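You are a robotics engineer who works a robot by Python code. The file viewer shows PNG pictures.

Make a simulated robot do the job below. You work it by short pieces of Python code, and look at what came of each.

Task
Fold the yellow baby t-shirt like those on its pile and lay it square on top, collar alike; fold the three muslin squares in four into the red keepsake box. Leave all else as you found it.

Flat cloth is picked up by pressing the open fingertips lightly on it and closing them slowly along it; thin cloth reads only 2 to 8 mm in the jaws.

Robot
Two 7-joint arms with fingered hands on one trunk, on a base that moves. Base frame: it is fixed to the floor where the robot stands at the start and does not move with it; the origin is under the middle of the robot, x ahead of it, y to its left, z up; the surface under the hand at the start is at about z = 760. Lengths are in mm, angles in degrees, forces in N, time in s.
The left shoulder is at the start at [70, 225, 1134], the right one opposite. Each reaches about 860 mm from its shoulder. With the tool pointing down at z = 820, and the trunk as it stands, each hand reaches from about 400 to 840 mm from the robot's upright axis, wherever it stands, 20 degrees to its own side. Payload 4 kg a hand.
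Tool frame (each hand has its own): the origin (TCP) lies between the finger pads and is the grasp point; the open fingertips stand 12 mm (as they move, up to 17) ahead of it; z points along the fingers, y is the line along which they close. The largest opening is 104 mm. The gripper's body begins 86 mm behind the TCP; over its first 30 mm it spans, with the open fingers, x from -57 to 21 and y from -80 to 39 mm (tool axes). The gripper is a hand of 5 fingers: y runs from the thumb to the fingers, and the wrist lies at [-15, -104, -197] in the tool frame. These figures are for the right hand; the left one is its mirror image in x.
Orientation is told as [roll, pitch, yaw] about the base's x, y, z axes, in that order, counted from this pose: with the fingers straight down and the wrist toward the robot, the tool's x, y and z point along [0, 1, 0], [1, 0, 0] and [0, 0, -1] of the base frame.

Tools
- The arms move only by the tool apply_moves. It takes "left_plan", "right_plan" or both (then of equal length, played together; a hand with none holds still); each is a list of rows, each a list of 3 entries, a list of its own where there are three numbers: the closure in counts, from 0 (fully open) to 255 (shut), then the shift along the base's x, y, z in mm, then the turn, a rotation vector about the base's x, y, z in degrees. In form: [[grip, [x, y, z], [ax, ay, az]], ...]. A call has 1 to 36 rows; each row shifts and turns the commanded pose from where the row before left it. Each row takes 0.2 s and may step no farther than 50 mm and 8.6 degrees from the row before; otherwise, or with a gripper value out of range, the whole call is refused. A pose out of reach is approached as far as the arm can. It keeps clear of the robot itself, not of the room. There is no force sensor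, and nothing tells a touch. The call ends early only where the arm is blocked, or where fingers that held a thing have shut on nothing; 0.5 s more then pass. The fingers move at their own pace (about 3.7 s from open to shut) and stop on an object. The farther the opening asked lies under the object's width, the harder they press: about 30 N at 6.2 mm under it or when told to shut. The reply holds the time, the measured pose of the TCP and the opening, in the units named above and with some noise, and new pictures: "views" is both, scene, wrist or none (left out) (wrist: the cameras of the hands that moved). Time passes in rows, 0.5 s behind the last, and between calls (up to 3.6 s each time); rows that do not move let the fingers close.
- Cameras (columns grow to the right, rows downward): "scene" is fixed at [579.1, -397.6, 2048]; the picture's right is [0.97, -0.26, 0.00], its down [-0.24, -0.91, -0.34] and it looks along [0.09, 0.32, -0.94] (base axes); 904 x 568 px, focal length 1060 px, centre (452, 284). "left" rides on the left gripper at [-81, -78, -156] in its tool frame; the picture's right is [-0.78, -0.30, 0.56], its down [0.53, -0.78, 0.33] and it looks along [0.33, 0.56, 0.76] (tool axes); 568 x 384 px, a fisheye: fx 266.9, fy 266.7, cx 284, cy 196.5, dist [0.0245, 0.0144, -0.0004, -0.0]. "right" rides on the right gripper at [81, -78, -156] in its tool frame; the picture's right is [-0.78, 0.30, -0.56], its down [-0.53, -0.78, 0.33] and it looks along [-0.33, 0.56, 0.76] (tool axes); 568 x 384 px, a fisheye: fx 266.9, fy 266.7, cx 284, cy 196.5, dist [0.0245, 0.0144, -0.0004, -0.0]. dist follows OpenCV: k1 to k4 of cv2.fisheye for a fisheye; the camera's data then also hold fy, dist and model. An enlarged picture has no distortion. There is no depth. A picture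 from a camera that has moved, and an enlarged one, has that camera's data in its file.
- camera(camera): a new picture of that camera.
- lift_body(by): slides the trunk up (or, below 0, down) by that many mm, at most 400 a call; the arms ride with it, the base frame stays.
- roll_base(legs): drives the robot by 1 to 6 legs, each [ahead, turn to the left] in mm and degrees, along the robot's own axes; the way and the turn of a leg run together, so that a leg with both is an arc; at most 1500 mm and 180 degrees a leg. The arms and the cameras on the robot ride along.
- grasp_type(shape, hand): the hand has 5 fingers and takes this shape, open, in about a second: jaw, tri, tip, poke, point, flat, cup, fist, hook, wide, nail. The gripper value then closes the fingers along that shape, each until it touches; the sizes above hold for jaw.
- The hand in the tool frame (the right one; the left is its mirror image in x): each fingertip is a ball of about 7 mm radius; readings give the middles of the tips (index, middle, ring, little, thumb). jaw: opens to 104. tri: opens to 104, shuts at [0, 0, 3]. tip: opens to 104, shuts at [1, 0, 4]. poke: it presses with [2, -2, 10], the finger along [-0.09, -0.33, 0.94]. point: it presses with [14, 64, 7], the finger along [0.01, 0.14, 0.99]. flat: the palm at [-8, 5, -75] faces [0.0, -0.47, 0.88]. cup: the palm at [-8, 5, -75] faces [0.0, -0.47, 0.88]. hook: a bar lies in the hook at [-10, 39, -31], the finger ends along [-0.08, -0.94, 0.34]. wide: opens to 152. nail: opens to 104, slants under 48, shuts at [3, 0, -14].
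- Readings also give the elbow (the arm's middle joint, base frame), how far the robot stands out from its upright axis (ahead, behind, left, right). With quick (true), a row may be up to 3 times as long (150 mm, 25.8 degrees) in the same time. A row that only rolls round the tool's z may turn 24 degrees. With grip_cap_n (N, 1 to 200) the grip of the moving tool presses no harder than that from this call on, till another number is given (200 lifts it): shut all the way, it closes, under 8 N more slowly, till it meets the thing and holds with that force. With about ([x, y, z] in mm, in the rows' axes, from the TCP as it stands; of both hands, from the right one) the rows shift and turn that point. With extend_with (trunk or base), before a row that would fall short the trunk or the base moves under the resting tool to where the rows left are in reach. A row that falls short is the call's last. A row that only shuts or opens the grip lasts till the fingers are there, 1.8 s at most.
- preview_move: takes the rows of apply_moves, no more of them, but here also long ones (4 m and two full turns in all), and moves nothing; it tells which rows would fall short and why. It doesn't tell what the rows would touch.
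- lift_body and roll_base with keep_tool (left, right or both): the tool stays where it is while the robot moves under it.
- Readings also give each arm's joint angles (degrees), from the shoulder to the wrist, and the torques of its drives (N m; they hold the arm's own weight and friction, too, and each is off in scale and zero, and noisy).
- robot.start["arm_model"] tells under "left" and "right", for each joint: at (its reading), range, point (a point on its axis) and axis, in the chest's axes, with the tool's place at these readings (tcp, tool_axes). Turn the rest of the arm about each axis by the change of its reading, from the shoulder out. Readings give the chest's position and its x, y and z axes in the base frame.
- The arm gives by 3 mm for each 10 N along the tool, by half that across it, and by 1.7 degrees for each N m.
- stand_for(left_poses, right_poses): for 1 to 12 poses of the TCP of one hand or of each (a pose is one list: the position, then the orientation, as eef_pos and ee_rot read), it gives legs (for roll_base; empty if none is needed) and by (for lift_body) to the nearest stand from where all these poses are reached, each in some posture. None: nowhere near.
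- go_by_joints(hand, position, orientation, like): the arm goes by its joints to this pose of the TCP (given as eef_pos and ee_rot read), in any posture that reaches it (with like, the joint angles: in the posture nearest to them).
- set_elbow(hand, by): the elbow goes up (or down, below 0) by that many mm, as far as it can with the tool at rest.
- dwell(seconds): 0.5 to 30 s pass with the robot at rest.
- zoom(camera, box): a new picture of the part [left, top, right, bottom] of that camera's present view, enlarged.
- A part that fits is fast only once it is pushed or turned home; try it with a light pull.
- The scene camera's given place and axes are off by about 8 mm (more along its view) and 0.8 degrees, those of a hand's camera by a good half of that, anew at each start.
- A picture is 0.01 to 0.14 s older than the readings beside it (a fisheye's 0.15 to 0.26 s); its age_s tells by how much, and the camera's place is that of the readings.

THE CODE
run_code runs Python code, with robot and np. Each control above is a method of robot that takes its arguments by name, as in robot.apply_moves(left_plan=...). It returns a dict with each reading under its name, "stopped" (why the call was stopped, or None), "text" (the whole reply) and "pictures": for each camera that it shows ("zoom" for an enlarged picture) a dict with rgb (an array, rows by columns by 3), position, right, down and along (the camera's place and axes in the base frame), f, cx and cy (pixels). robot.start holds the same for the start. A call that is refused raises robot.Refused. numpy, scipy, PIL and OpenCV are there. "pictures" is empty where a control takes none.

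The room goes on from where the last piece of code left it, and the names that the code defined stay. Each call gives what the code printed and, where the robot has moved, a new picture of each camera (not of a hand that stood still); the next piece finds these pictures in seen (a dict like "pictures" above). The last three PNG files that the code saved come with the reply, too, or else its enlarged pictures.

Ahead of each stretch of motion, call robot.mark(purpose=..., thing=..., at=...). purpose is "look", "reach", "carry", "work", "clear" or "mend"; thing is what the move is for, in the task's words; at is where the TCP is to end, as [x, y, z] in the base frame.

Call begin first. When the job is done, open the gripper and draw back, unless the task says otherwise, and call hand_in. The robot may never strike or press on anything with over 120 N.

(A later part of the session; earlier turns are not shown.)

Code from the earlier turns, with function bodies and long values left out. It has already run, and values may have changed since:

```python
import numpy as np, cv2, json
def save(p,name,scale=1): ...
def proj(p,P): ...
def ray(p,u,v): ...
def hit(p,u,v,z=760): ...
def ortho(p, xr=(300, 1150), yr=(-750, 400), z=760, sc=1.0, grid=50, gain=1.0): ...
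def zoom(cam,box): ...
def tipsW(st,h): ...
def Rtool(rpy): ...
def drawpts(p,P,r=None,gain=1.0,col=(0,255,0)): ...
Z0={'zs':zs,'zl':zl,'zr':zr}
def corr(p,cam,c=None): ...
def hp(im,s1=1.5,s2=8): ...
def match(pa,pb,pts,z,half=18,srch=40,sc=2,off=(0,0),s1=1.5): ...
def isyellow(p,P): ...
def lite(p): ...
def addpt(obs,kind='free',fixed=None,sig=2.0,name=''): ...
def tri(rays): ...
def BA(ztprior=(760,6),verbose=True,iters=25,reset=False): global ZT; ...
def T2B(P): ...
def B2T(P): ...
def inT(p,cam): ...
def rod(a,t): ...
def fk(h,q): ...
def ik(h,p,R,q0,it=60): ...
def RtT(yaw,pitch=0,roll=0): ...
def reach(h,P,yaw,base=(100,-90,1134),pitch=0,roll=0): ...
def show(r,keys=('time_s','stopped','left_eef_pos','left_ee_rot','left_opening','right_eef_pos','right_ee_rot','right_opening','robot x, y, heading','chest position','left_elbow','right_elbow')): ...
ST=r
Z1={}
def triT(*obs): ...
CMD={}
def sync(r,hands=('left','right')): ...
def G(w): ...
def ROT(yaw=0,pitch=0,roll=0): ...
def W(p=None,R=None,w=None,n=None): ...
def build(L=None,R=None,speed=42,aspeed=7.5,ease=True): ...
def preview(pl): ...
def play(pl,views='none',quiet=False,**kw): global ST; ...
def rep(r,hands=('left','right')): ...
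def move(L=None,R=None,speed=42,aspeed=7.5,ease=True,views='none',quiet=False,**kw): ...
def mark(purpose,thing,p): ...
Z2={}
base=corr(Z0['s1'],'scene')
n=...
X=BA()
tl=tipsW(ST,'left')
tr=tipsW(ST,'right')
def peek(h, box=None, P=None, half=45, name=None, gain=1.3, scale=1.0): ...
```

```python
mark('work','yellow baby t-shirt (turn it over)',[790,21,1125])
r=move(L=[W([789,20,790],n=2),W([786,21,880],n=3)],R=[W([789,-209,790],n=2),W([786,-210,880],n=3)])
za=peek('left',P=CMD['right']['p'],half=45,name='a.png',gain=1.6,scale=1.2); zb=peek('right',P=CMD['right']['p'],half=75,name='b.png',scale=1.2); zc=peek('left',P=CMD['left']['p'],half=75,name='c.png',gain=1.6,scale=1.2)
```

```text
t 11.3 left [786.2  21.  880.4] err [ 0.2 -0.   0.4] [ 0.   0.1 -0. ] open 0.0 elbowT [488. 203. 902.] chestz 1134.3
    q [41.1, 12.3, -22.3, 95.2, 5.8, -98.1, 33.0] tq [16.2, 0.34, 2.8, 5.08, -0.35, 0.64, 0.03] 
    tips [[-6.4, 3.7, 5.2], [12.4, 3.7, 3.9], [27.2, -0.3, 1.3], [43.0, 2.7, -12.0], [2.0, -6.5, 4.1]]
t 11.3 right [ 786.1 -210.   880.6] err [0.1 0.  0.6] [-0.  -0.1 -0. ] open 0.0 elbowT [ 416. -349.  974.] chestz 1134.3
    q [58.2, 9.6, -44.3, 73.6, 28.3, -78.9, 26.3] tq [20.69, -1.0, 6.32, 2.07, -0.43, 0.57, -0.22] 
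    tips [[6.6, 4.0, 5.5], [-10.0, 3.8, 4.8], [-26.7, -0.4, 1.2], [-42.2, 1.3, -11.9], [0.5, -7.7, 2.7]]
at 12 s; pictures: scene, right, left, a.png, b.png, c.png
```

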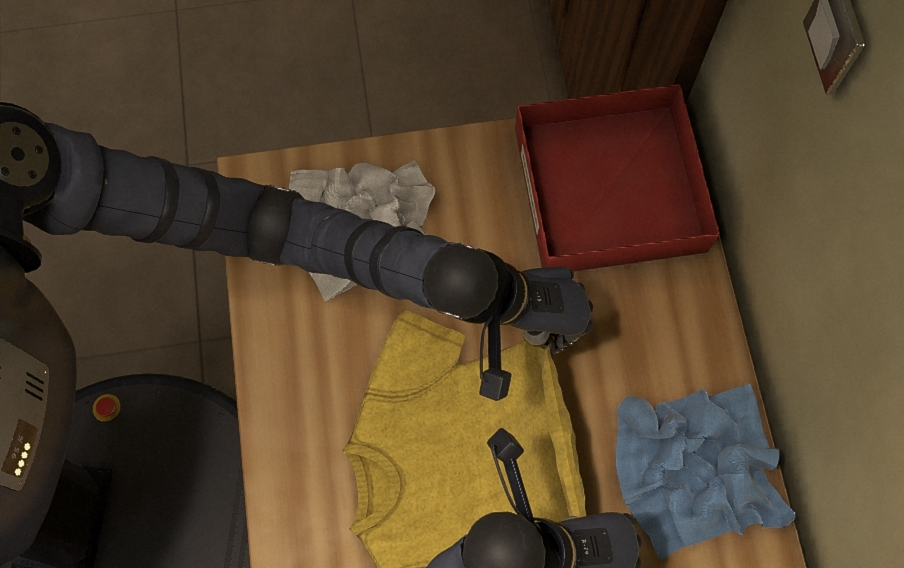

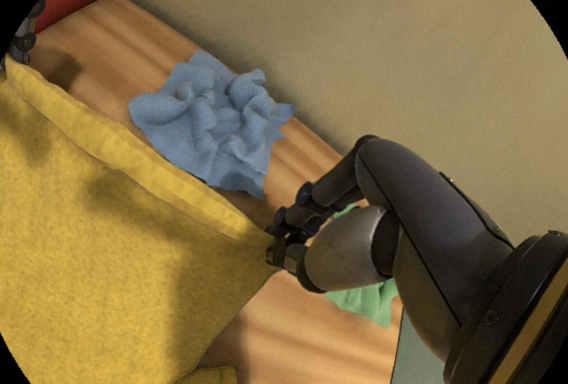

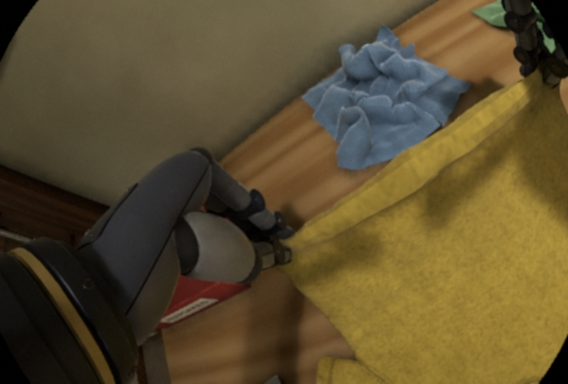

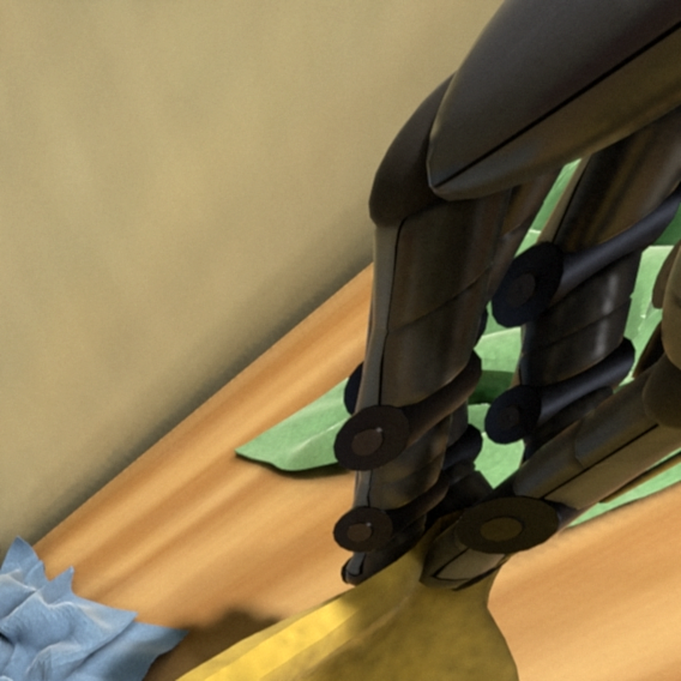

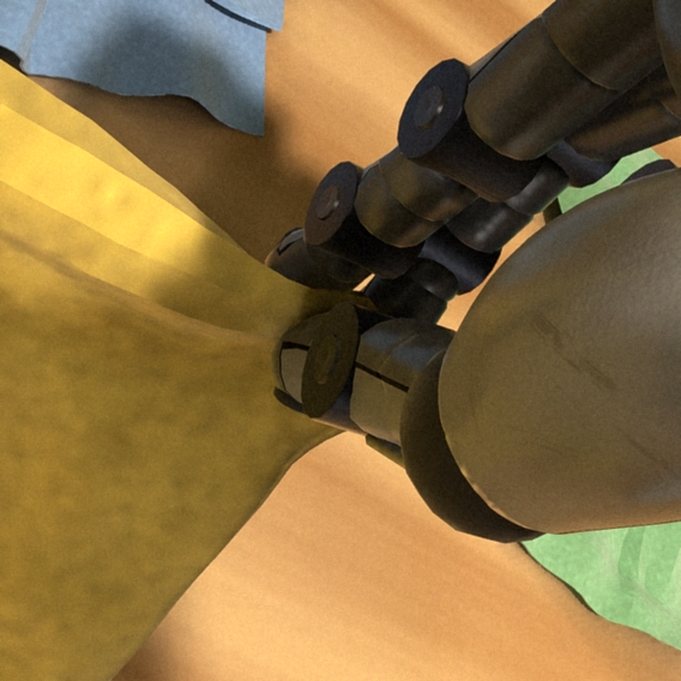

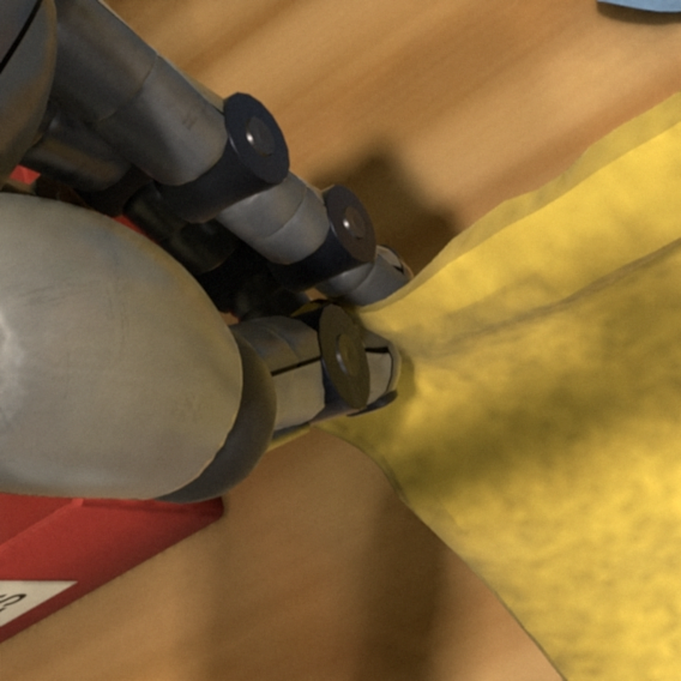

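```python
pl=build(L=[W([800,21,1000],[0,-15]),W([818,21,1128],[0,-35])],R=[W([800,-210,1000],[0,-15]),W([818,-210,1128],[0,-35])],speed=36)
print(len(pl['left']['rows'])); preview(pl)
pl2=build(L=[W([800,21,1000],[0,-15]),W([818,21,1128],[0,-35]),W([760,21,1062],[0,-32]),W([470,21,800],[-15,0]),W([460,21,785],[-15,0])],R=[W([800,-210,1000],[0,-15]),W([818,-210,1128],[0,-35]),W([760,-210,1062],[0,-32]),W([470,-210,800],[0,0]),W([460,-210,785],[0,0])],speed=40)
print(len(pl2['left']['rows'])); preview(pl2)
```

```text
7
every row is in reach
left fingertips at the last pose, as now bent (base frame): [[820.0, -82.0, 1126.0], [822.0, -63.0, 1127.0], [819.0, -47.0, 1127.0], [815.0, -32.0, 1139.0], [812.0, -72.0, 1121.0]]
right fingertips at the last pose, as now bent (base frame): [[795.0, -297.0, 1126.0], [793.0, -314.0, 1127.0], [785.0, -330.0, 1127.0], [777.0, -346.0, 1138.0], [784.0, -303.0, 1121.0]]
21
left hand would fall short: row 17, 18, 19, 20 (row 17: joint 4 at its end (1 is at the shoulder); short by 35.0 mm and 3.0 degrees; the last pose is in reach with the trunk moved by 50.0 mm; with extend_with the robot looks for a place from which the rows are in reach)
left fingertips at the last pose, as now bent (base frame): [[461.0, -40.0, 780.0], [468.0, -23.0, 781.0], [470.0, -7.0, 784.0], [477.0, 6.0, 797.0], [454.0, -28.0, 781.0]]
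right fingertips at the last pose, as now bent (base frame): [[438.0, -256.0, 780.0], [436.0, -272.0, 781.0], [429.0, -289.0, 784.0], [429.0, -305.0, 797.0], [425.0, -261.0, 782.0]]
at 12 s; pictures: scene
```

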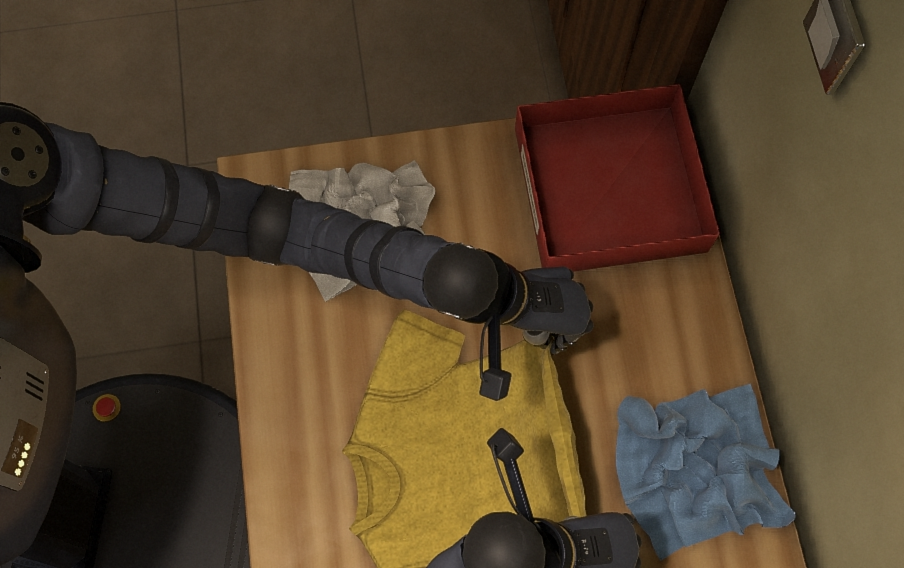

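```python
r=robot.lift_body(by=90); ST=r
for h in CMD: CMD[h]['p']=CMD[h]['p']+[0,0,90]
rep(r)
pl2=build(L=[W([818,21,1128],[0,-25]),W([760,21,1062],[0,-22]),W([470,21,800],[-15,0]),W([460,21,785],[-15,0])],R=[W([818,-210,1128],[0,-25]),W([760,-210,1062],[0,-22]),W([470,-210,800],[0,0]),W([460,-210,785],[0,0])],speed=40)
preview(pl2)
r=move(L=[W([815,21,1128],[0,-25])],R=[W([815,-210,1128],[0,-25])],speed=32)
```

```text
t 13.2 left [786.5  20.4 968.7] err [ 0.5 -0.6 -1.3] [ 0.   0.2 -0. ] open 0.0 elbowT [488. 206. 994.] chestz 1224.8
    q [41.2, 12.9, -23.1, 95.1, 6.5, -97.8, 33.8] tq [16.47, 0.44, 3.05, 5.62, -0.35, 0.5, 0.06] 
    tips [[-6.4, 3.7, 5.2], [12.4, 3.7, 3.9], [27.2, -0.3, 1.3], [43.0, 2.7, -12.0], [2.0, -6.5, 4.1]]
t 13.2 right [ 786.8 -210.2  968.9] err [ 0.8 -0.2 -1.1] [-0.  -0.1 -0. ] open 0.0 elbowT [ 416. -349. 1064.] chestz 1224.8
    q [58.1, 9.5, -44.3, 73.3, 28.2, -78.6, 26.3] tq [21.85, -0.7, 6.48, 2.84, -0.54, 0.42, -0.13] 
    tips [[6.6, 4.0, 5.5], [-10.0, 3.8, 4.8], [-26.7, -0.4, 1.2], [-42.2, 1.3, -11.9], [0.5, -7.7, 2.7]]
every row is in reach
left fingertips at the last pose, as now bent (base frame): [[461.0, -40.0, 780.0], [468.0, -23.0, 781.0], [470.0, -7.0, 784.0], [477.0, 6.0, 797.0], [454.0, -28.0, 781.0]]
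right fingertips at the last pose, as now bent (base frame): [[438.0, -255.0, 780.0], [436.0, -272.0, 781.0], [429.0, -289.0, 784.0], [429.0, -305.0, 797.0], [425.0, -261.0, 782.0]]
t 15.1 left [ 815.1   20.4 1128. ] err [ 0.1 -0.6 -0. ] [ 0.2  0.1 -0.1] open 0.0 elbowT [ 521.  207. 1032.] chestz 1225.0
    q [49.9, 14.5, -24.9, 105.9, -2.6, -94.9, 33.2] tq [15.92, 1.19, 3.27, 4.12, -0.51, 0.88, 0.12] 
    tips [[-6.4, 3.7, 5.2], [11.5, 4.2, 4.3], [27.2, -0.3, 1.3], [43.0, 2.7, -12.0], [2.0, -6.5, 4.1]]
t 15.1 right [ 815.6 -210.4 1128.1] err [ 0.6 -0.4  0.1] [-0.  -0.1 -0. ] open 0.0 elbowT [ 422. -369. 1090.] chestz 1225.0
    q [62.8, 12.5, -40.8, 87.3, 20.0, -72.9, 30.9] tq [19.75, 0.18, 7.07, 2.51, -0.85, 0.67, -0.21] 
    tips [[6.6, 4.0, 5.5], [-9.3, 3.6, 4.7], [-26.7, -0.4, 1.2], [-42.2, 1.3, -11.9], [0.5, -7.7, 2.7]]
at 15 s; pictures: scene, right, left
```

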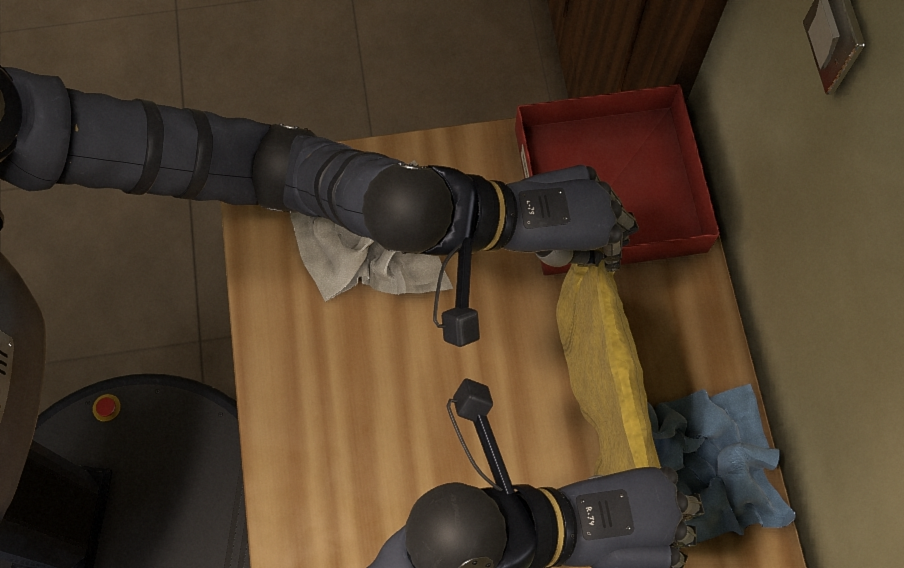

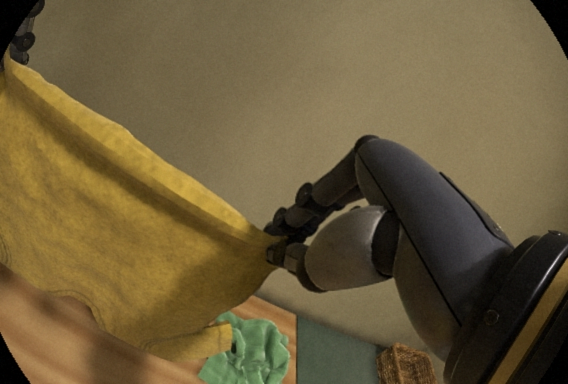

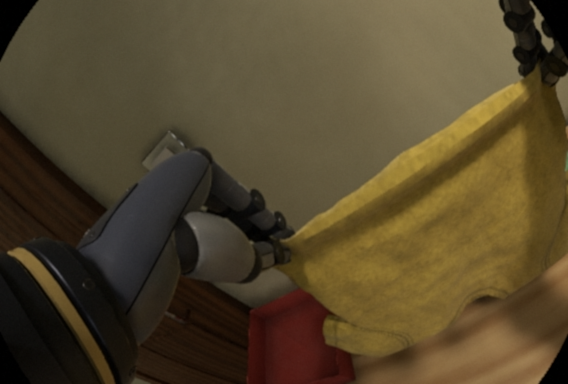

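```python
za=zoom('right',[0,200,260,384]); zb=zoom('left',[300,220,568,384])
save(za,'a.png',1.3); save(np.clip(zb['rgb']*1.5,0,255),'b.png',1.3)
```

```text
at 17 s; pictures: a.png, b.png
```

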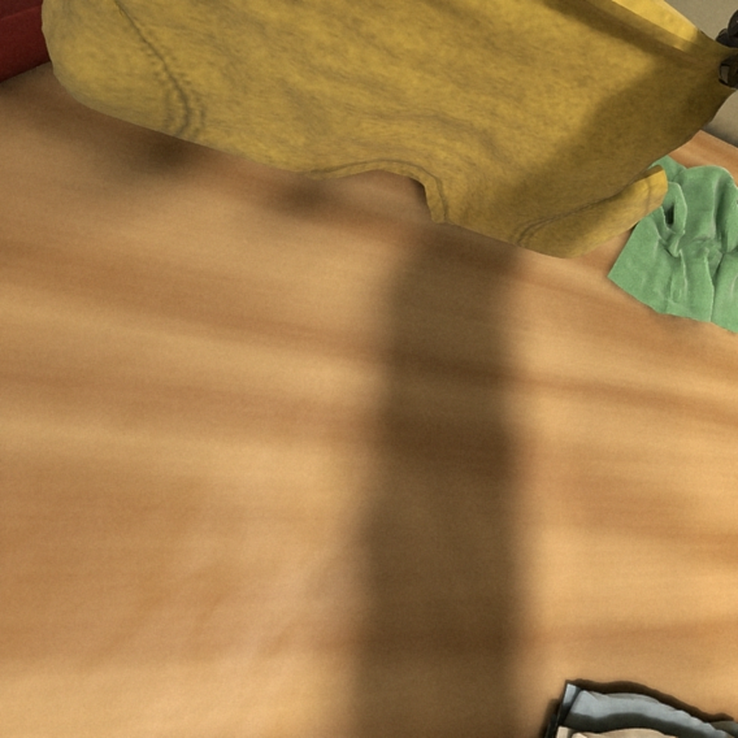

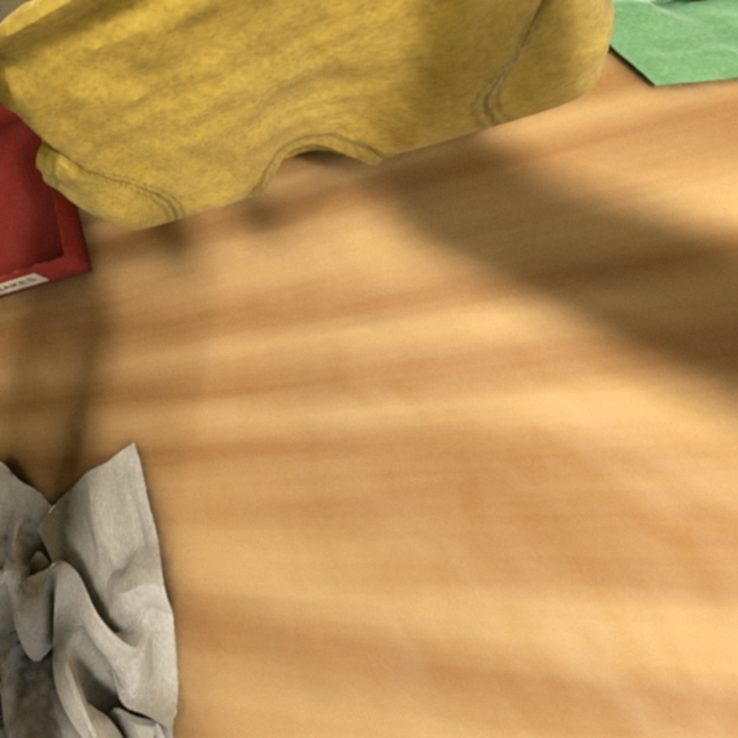

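```python
mark('work','yellow baby t-shirt (turn it over)',[462,21,786])
r=move(L=[W([800,21,1098],[0,-24]),W([752,21,1056],[0,-21]),W([480,21,806],[-5,-3]),W([460,21,788],[-6,0],n=2)],R=[W([800,-210,1098],[0,-24]),W([752,-210,1056],[0,-21]),W([480,-210,806],[0,-3]),W([460,-210,788],[0,0],n=2)],speed=30)
za=peek('left',P=CMD['right']['p'],half=45,name='a.png',gain=1.6,scale=1.2); zb=peek('right',P=CMD['left']['p'],half=45,name='b.png',scale=1.2)
```

```text
t 21.4 left [460.2  20.4 787.6] err [ 0.2 -0.6 -0.4] [ 0.2 -0.   0.1] open 0.0 elbowT [244. 327. 921.] chestz 1224.0
    q [-9.9, 25.2, -48.6, 131.3, -23.6, -87.1, 59.0] tq [2.6, 0.68, 1.44, 6.64, -0.4, 0.17, 0.03] 
    tips [[-6.4, 3.7, 5.2], [12.0, 4.4, 4.9], [27.2, -0.3, 1.3], [43.0, 2.7, -12.0], [2.4, -6.2, 2.8]]
t 21.4 right [ 459.7 -210.   788.1] err [-0.3  0.   0.1] [ 0.1  0.1 -0.1] open 0.0 elbowT [ 140. -449.  965.] chestz 1224.0
    q [6.2, 40.3, -51.8, 128.1, 1.4, -72.3, 50.6] tq [6.9, 3.95, 5.07, 3.08, -0.58, 0.12, -0.16] 
    tips [[6.6, 4.0, 5.5], [-9.3, 3.6, 4.7], [-26.7, -0.4, 1.2], [-42.2, 1.3, -11.9], [0.5, -7.7, 2.7]]
at 21 s; pictures: scene, right, left, a.png, b.png
```

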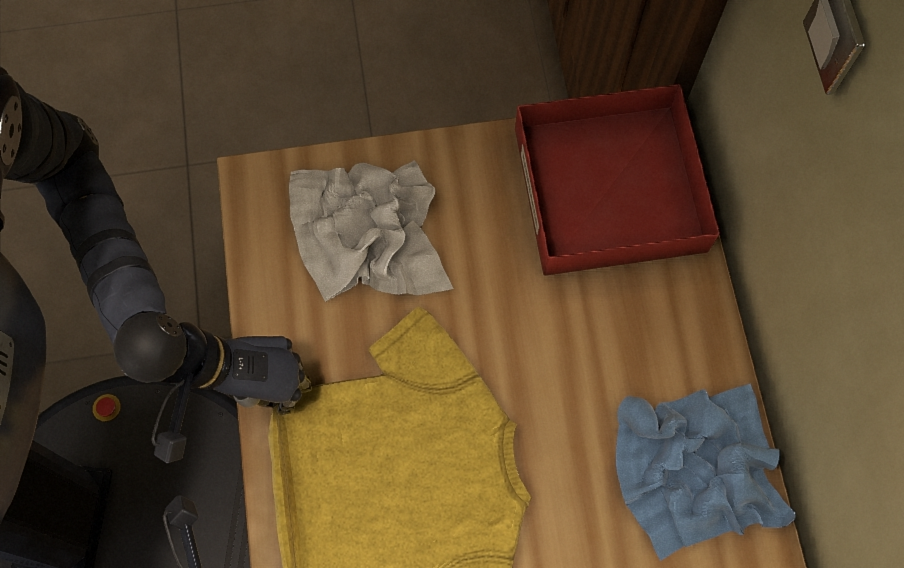

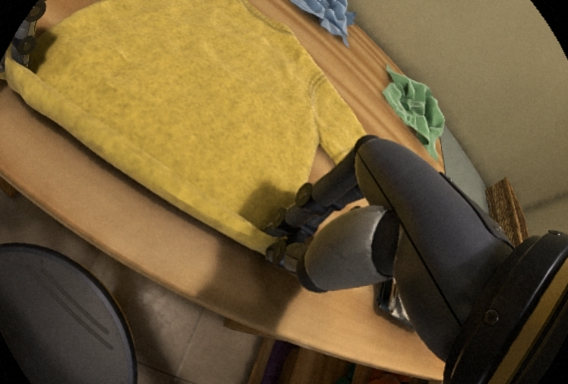

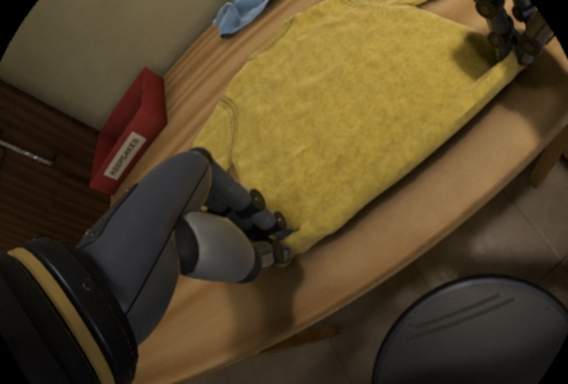

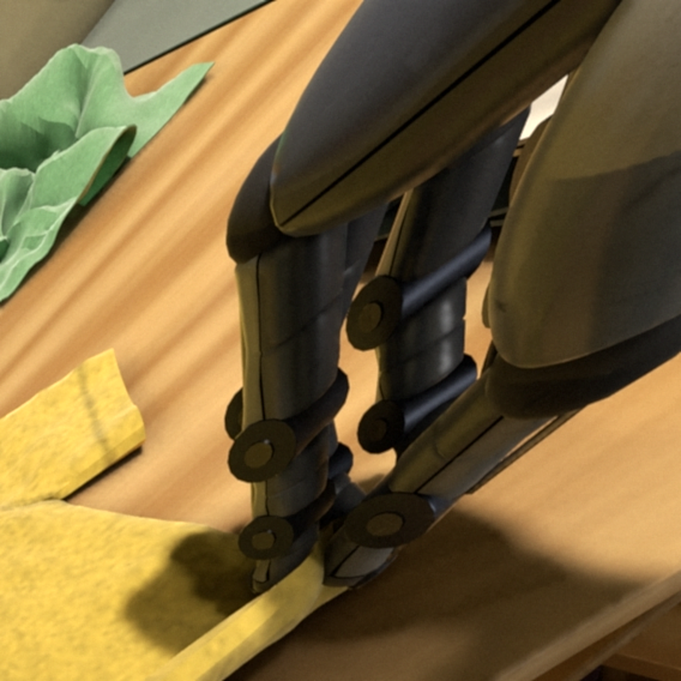

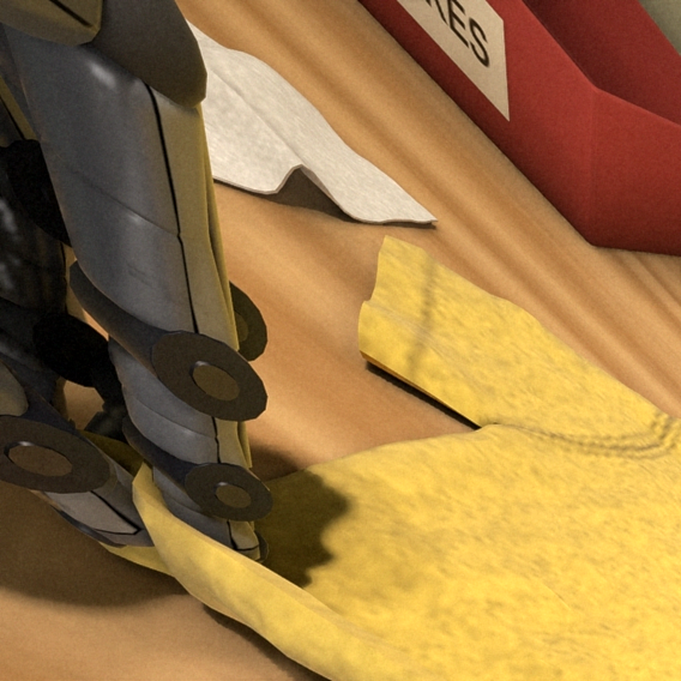

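```python
def look(cam,xr,yr,z=765,sc=2,name=None,gain=None,grid=50,ret=False):
    # enlarged + rectified picture of a table region (table axes)
    p=robot.camera(camera=cam)['pictures'][cam]; pc=inT(p,cam); Hh,Ww=p['rgb'].shape[:2]
    g=np.array([[x,y,z] for x in np.linspace(*xr,9) for y in np.linspace(*yr,9)])
    uv=proj(pc,g); uv=uv[uv[:,0]>-5e3]
    b=[max(0,uv[:,0].min()),max(0,uv[:,1].min()),min(Ww,uv[:,0].max()),min(Hh,uv[:,1].max())]
    zz=zoom(cam,b)
    gain=gain or {'scene':1.35,'left':1.4,'right':1.0}[cam]
    a=ortho(inT(zz,cam),xr,yr,z,sc,0,gain); b0=ortho(pc,xr,yr,z,sc,0,gain)
    im=np.where((a.sum(2,keepdims=True)>0),a,b0)
    im=addgrid(im,xr,yr,sc,grid)
    if name: save(im,name)
    return (im,zz) if ret else zz
def addgrid(im,xr,yr,sc,grid=50):
    im=np.ascontiguousarray(im); ov=im.copy()
    if not grid: return im
    xs=range(int(np.ceil(xr[0]/grid))*grid,int(xr[1]),grid); ys=range(int(np.ceil(yr[0]/grid))*grid,int(yr[1]),grid)
    for x in xs: r=int(round((xr[1]-x)*sc)); cv2.line(ov,(0,r),(im.shape[1],r),(0,255,255),1)
    for y in ys: c=int(round((yr[1]-y)*sc)); cv2.line(ov,(c,0),(c,im.shape[0]),(0,255,255),1)
    im=cv2.addWeighted(ov,0.22,im,0.78,0)
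    for x in xs: cv2.putText(im,str(x),(2,int(round((xr[1]-x)*sc))-2),0,0.42,(255,255,255),1,cv2.LINE_AA)
    for y in ys: cv2.putText(im,str(y),(int(round((yr[1]-y)*sc))+2,12),0,0.42,(255,255,255),1,cv2.LINE_AA)
    return im
look('scene',(370,830),(-330,170),767,2,'a.png'); look('right',(370,830),(-330,170),767,2,'b.png');
```

```text
at 21 s; pictures: a.png, b.png
```

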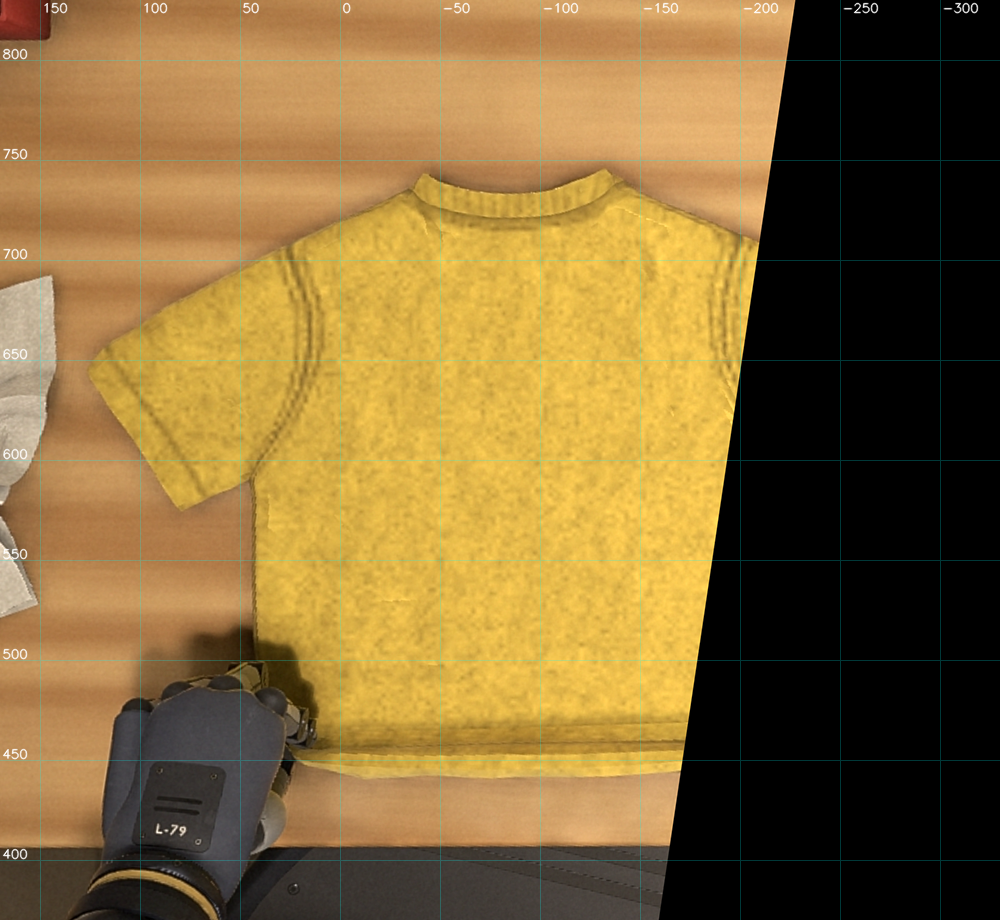

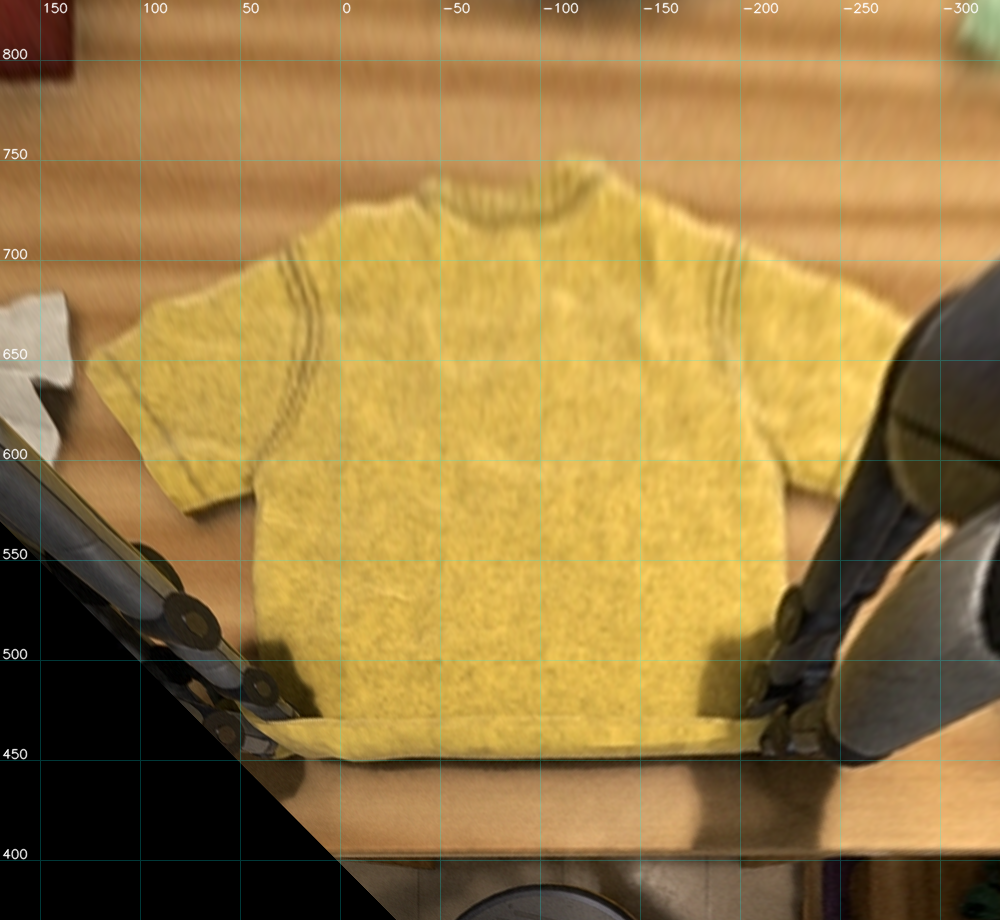

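```python
mark('clear','yellow baby t-shirt',[440,21,830])
r=move(L=[W([448,21,788],w=40,n=6),W([440,21,830],n=2)],R=[W([448,-210,788],w=40,n=6),W([440,-210,830],n=2)],ease=False)
look('scene',(370,830),(-330,170),767,2,'a.png'); look('right',(370,830),(-330,170),767,2,'b.png');
```

```text
t 24.3 left [440.1  21.5 830.1] err [0.1 0.5 0.1] [ 0.2 -0.   0.1] open 41.2 elbowT [237. 320. 919.] chestz 1224.8
    q [-10.7, 23.6, -50.3, 139.3, -26.3, -95.1, 55.6] tq [2.04, -0.08, 0.94, 6.28, -0.36, 0.51, 0.11] 
    tips [[-5.4, 27.3, 2.1], [10.5, 27.0, 2.5], [28.3, 26.9, 0.3], [43.9, 30.3, -12.2], [0.2, -27.6, 2.5]]
t 24.3 right [ 439.9 -210.4  830. ] err [-0.1 -0.4 -0. ] [ 0.1  0.2 -0.1] open 40.3 elbowT [ 139. -460.  976.] chestz 1224.8
    q [6.7, 42.9, -51.2, 136.8, 3.2, -79.4, 51.5] tq [6.44, 3.79, 4.3, 3.66, -0.5, 0.49, -0.16] 
    tips [[5.8, 26.9, 4.2], [-10.6, 27.0, 3.2], [-27.0, 27.5, 0.1], [-42.1, 29.0, -12.3], [0.4, -27.7, 2.5]]
at 24 s; pictures: scene, right, left, a.png, b.png
```

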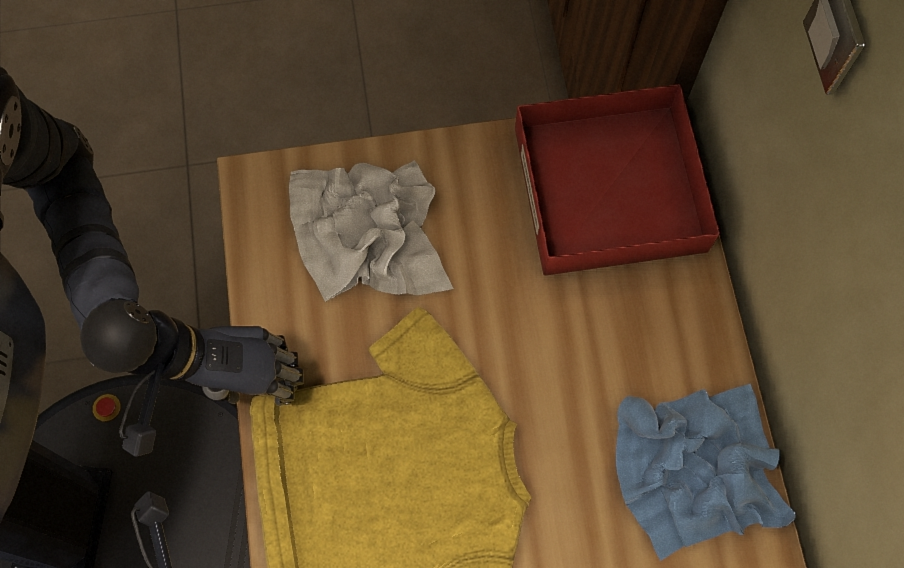

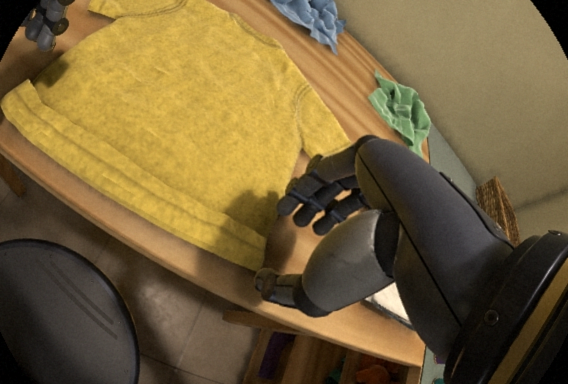

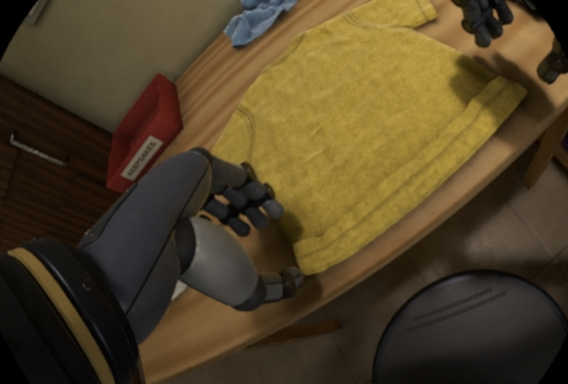

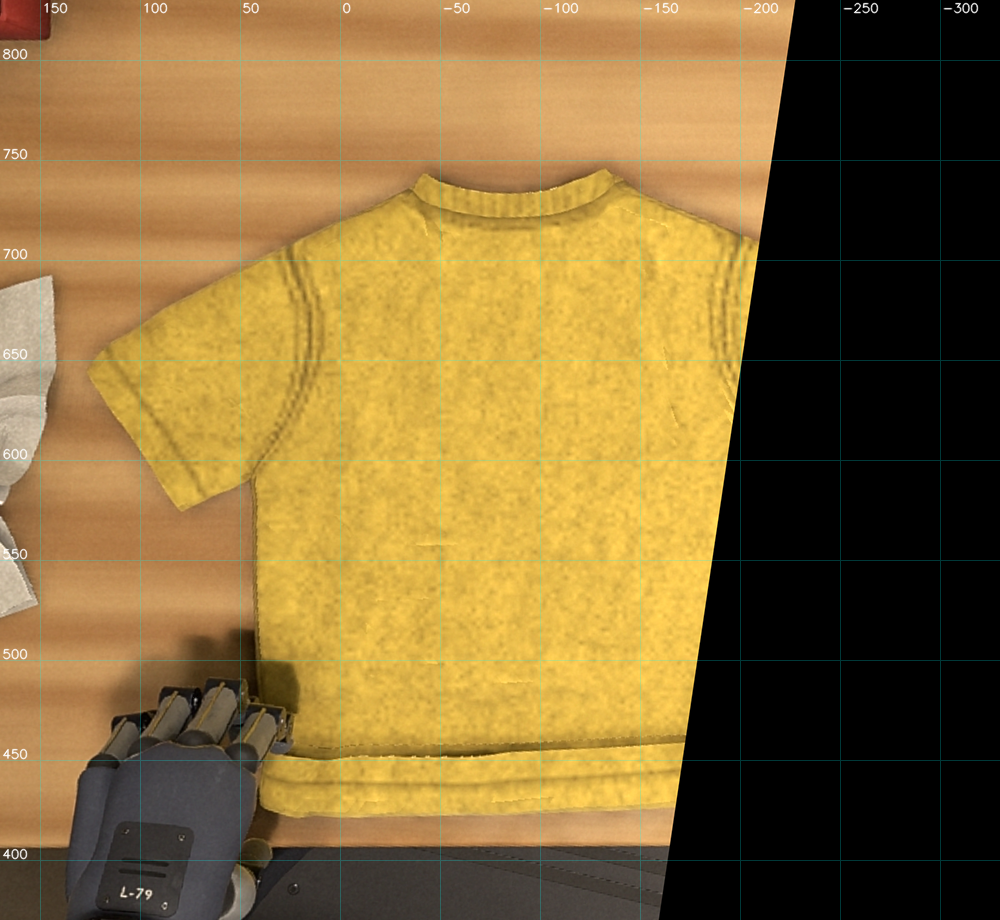

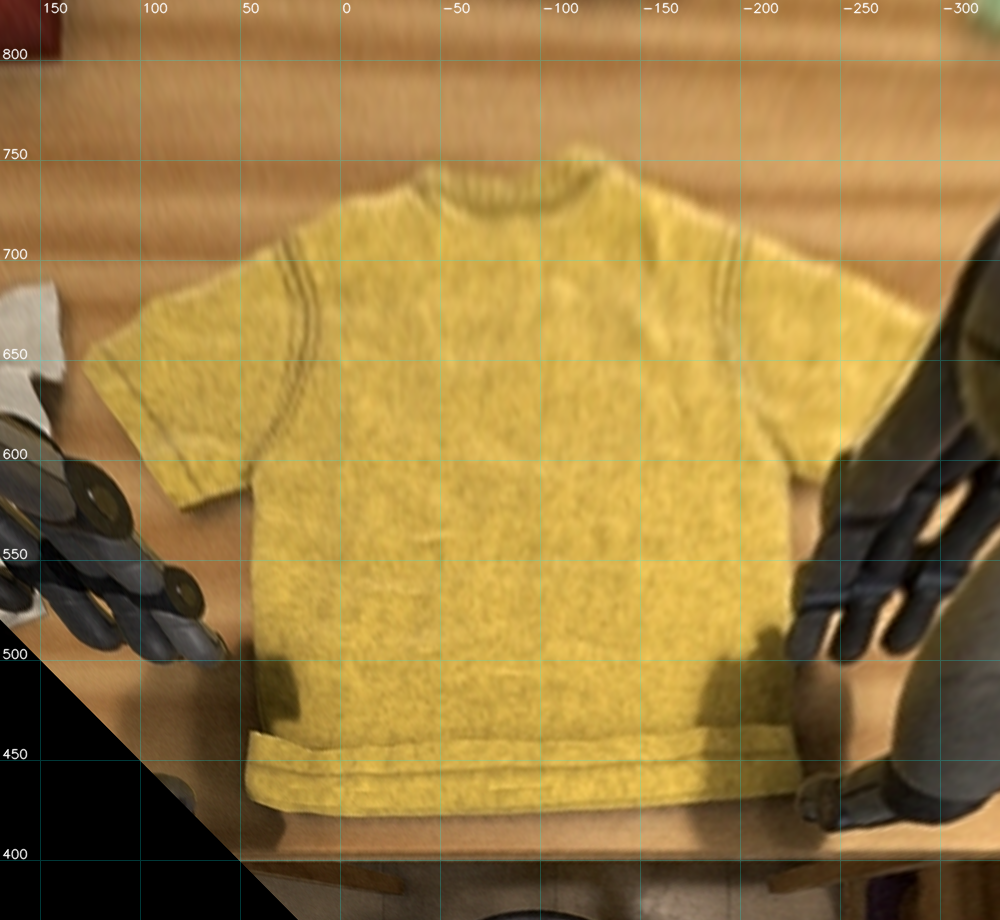

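```python
def heights(pa,ca,pb,cb,pts,zr=(755,815),half=9,s1=1.0):
    A_=inT(pa,ca);B_=inT(pb,cb);out=[]
    for (x,y) in pts:
        zs=np.arange(zr[0],zr[1],1.0); sc=[]
        for z in zs:
            a=hp(ortho(A_,(x-half-5,x+half+5),(y-half-5,y+half+5),z,2,0),s1,6)[10:-10,10:-10]
            b=hp(ortho(B_,(x-half-5,x+half+5),(y-half-5,y+half+5),z,2,0),s1,6)[7:-7,7:-7]
            sc.append(cv2.matchTemplate(b,a,cv2.TM_CCOEFF_NORMED).max())
        i=int(np.argmax(sc)); out.append((x,y,zs[i],round(float(sc[i]),2)))
    return out
zl_=look('left',(400,520),(-200,20),770,4,'a.png',grid=25); zr_=look('right',(400,520),(-200,20),770,4,'b.png',grid=25)
for o in heights(zl_,'left',zr_,'right',[(x,y) for x in (435,443,475,500) for y in (-30,-90,-150)]): print(o)
peek('right',P=[440,40,770],half=40,name='c.png',scale=1.2);
```

```text
(435, -30, np.float64(772.0), 0.95)
(435, -90, np.float64(781.0), 0.86)
(435, -150, np.float64(778.0), 0.94)
(443, -30, np.float64(772.0), 0.96)
(443, -90, np.float64(778.0), 0.94)
(443, -150, np.float64(771.0), 0.95)
(475, -30, np.float64(763.0), 0.86)
(475, -90, np.float64(764.0), 0.85)
(475, -150, np.float64(758.0), 0.95)
(500, -30, np.float64(767.0), 0.74)
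(500, -90, np.float64(773.0), 0.85)
(500, -150, np.float64(767.0), 0.81)
at 24 s; pictures: a.png, b.png, c.png
```

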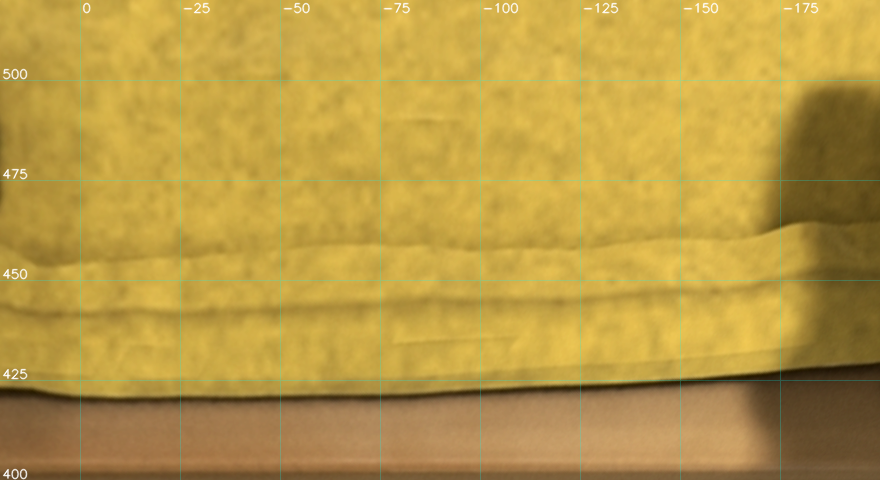

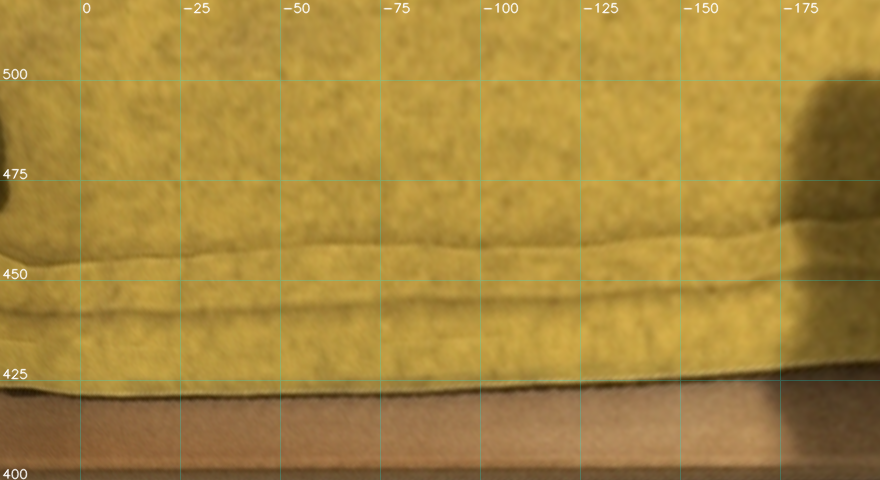

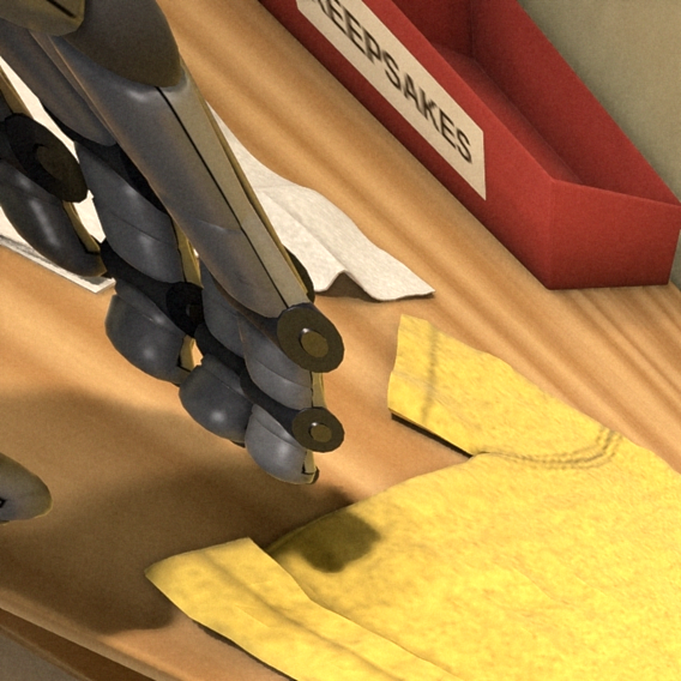

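```python
mark('mend','yellow baby t-shirt (stroke the hem flat)',[350,0,779])
r=robot.roll_base(legs=[[-90,0]],keep_tool='both'); ST=r; rep(r); sync(r)
print(B2T(r['chest position']),r['robot x, y, heading'])
pl=build(L=[W([440,2,800],-15,62,n=4),W([438,0,779],n=2),W([400,0,779],n=4),W([352,0,778],n=4)],R=[W([442,-180,800],15,62,n=4),W([440,-178,779],n=2),W([402,-178,779],n=4),W([354,-178,778],n=4)])
preview(pl)
```

```text
t 26.6 left [439.6  21.4 830.3] err [-0.4  0.4  0.3] [ 0.1 -0.   0.1] open 41.2 elbowT [209. 303. 909.] chestz 1224.3
    q [1.6, 19.1, -42.4, 129.0, -14.3, -94.2, 50.4] tq [5.93, -0.42, 1.67, 6.1, -0.38, 0.51, 0.11] 
    tips [[-5.4, 27.3, 2.1], [10.5, 27.0, 2.5], [28.3, 26.9, 0.3], [43.9, 30.3, -12.2], [0.2, -27.6, 2.5]]
t 26.6 right [ 439.5 -210.3  830.6] err [-0.5 -0.3  0.6] [0.1 0.1 0. ] open 40.3 elbowT [ 108. -429.  972.] chestz 1224.3
    q [17.8, 37.9, -47.3, 123.5, 14.3, -76.3, 44.3] tq [9.52, 3.98, 5.82, 3.06, -0.45, 0.54, -0.15] 
    tips [[5.8, 26.9, 4.2], [-10.6, 27.0, 3.2], [-27.0, 27.5, 0.1], [-42.1, 29.0, -12.3], [0.4, -27.7, 2.5]]
[  43.72449036   13.55466498 1224.3       ] [47.7, 9.6, -20.2]
every row is in reach
left fingertips at the last pose, as now bent (base frame): [[373.0, -56.0, 775.0], [379.0, -41.0, 775.0], [385.0, -25.0, 778.0], [394.0, -12.0, 790.0], [324.0, -30.0, 775.0]]
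right fingertips at the last pose, as now bent (base frame): [[357.0, -208.0, 774.0], [360.0, -225.0, 774.0], [363.0, -241.0, 778.0], [366.0, -255.0, 790.0], [304.0, -222.0, 775.0]]
at 27 s; pictures: scene
```

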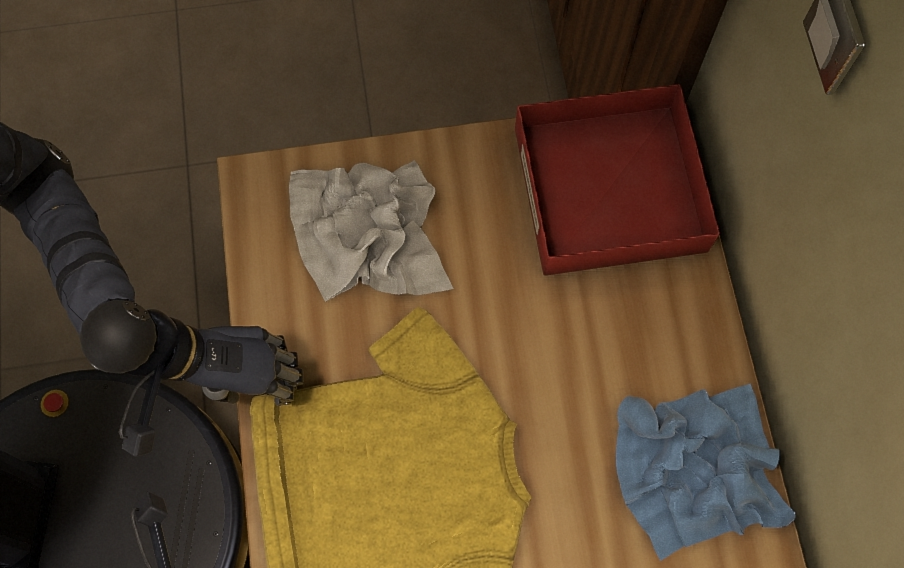

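```python
r=move(L=[W([440,2,800],-15,62,n=4),W([438,0,779],n=2),W([398,0,779],n=4)],R=[W([442,-180,800],15,62,n=4),W([440,-178,779],n=2),W([400,-178,779],n=4)])
look('scene',(350,600),(-250,100),767,3,'a.png',grid=25);peek('right',P=[430,0,770],half=45,name='c.png',scale=1.2);peek('left',P=[430,-180,770],half=45,name='b.png',scale=1.2,gain=1.6);
```

```text
t 29.0 left [ 3.978e+02 -3.000e-01  7.788e+02] err [-0.2 -0.3 -0.2] [0.  0.1 0.3] open 60.1 elbowT [178. 319. 910.] chestz 1224.3
    q [-4.3, 20.7, -48.1, 124.7, -17.9, -82.3, 50.1] tq [4.36, 0.04, 1.46, 6.73, -0.32, 0.45, 0.08] 
    tips [[-6.3, 36.5, 3.1], [11.0, 37.7, 3.2], [28.0, 39.3, -0.5], [42.0, 39.9, -11.6], [0.2, -38.9, 2.4]]
t 29.0 right [ 399.9 -178.4  778.7] err [-0.1 -0.4 -0.3] [-0.2  0.3 -0.2] open 62.0 elbowT [  80. -434.  972.] chestz 1224.3
    q [12.4, 40.5, -53.0, 121.6, 13.3, -63.0, 35.4] tq [7.84, 3.58, 5.46, 3.29, -0.35, 0.5, -0.18] 
    tips [[6.0, 38.1, 4.3], [-11.4, 38.2, 4.0], [-26.5, 39.0, 0.6], [-43.3, 40.4, -11.7], [0.0, -38.7, 2.8]]
at 29 s; pictures: scene, right, left, a.png, c.png, b.png
```

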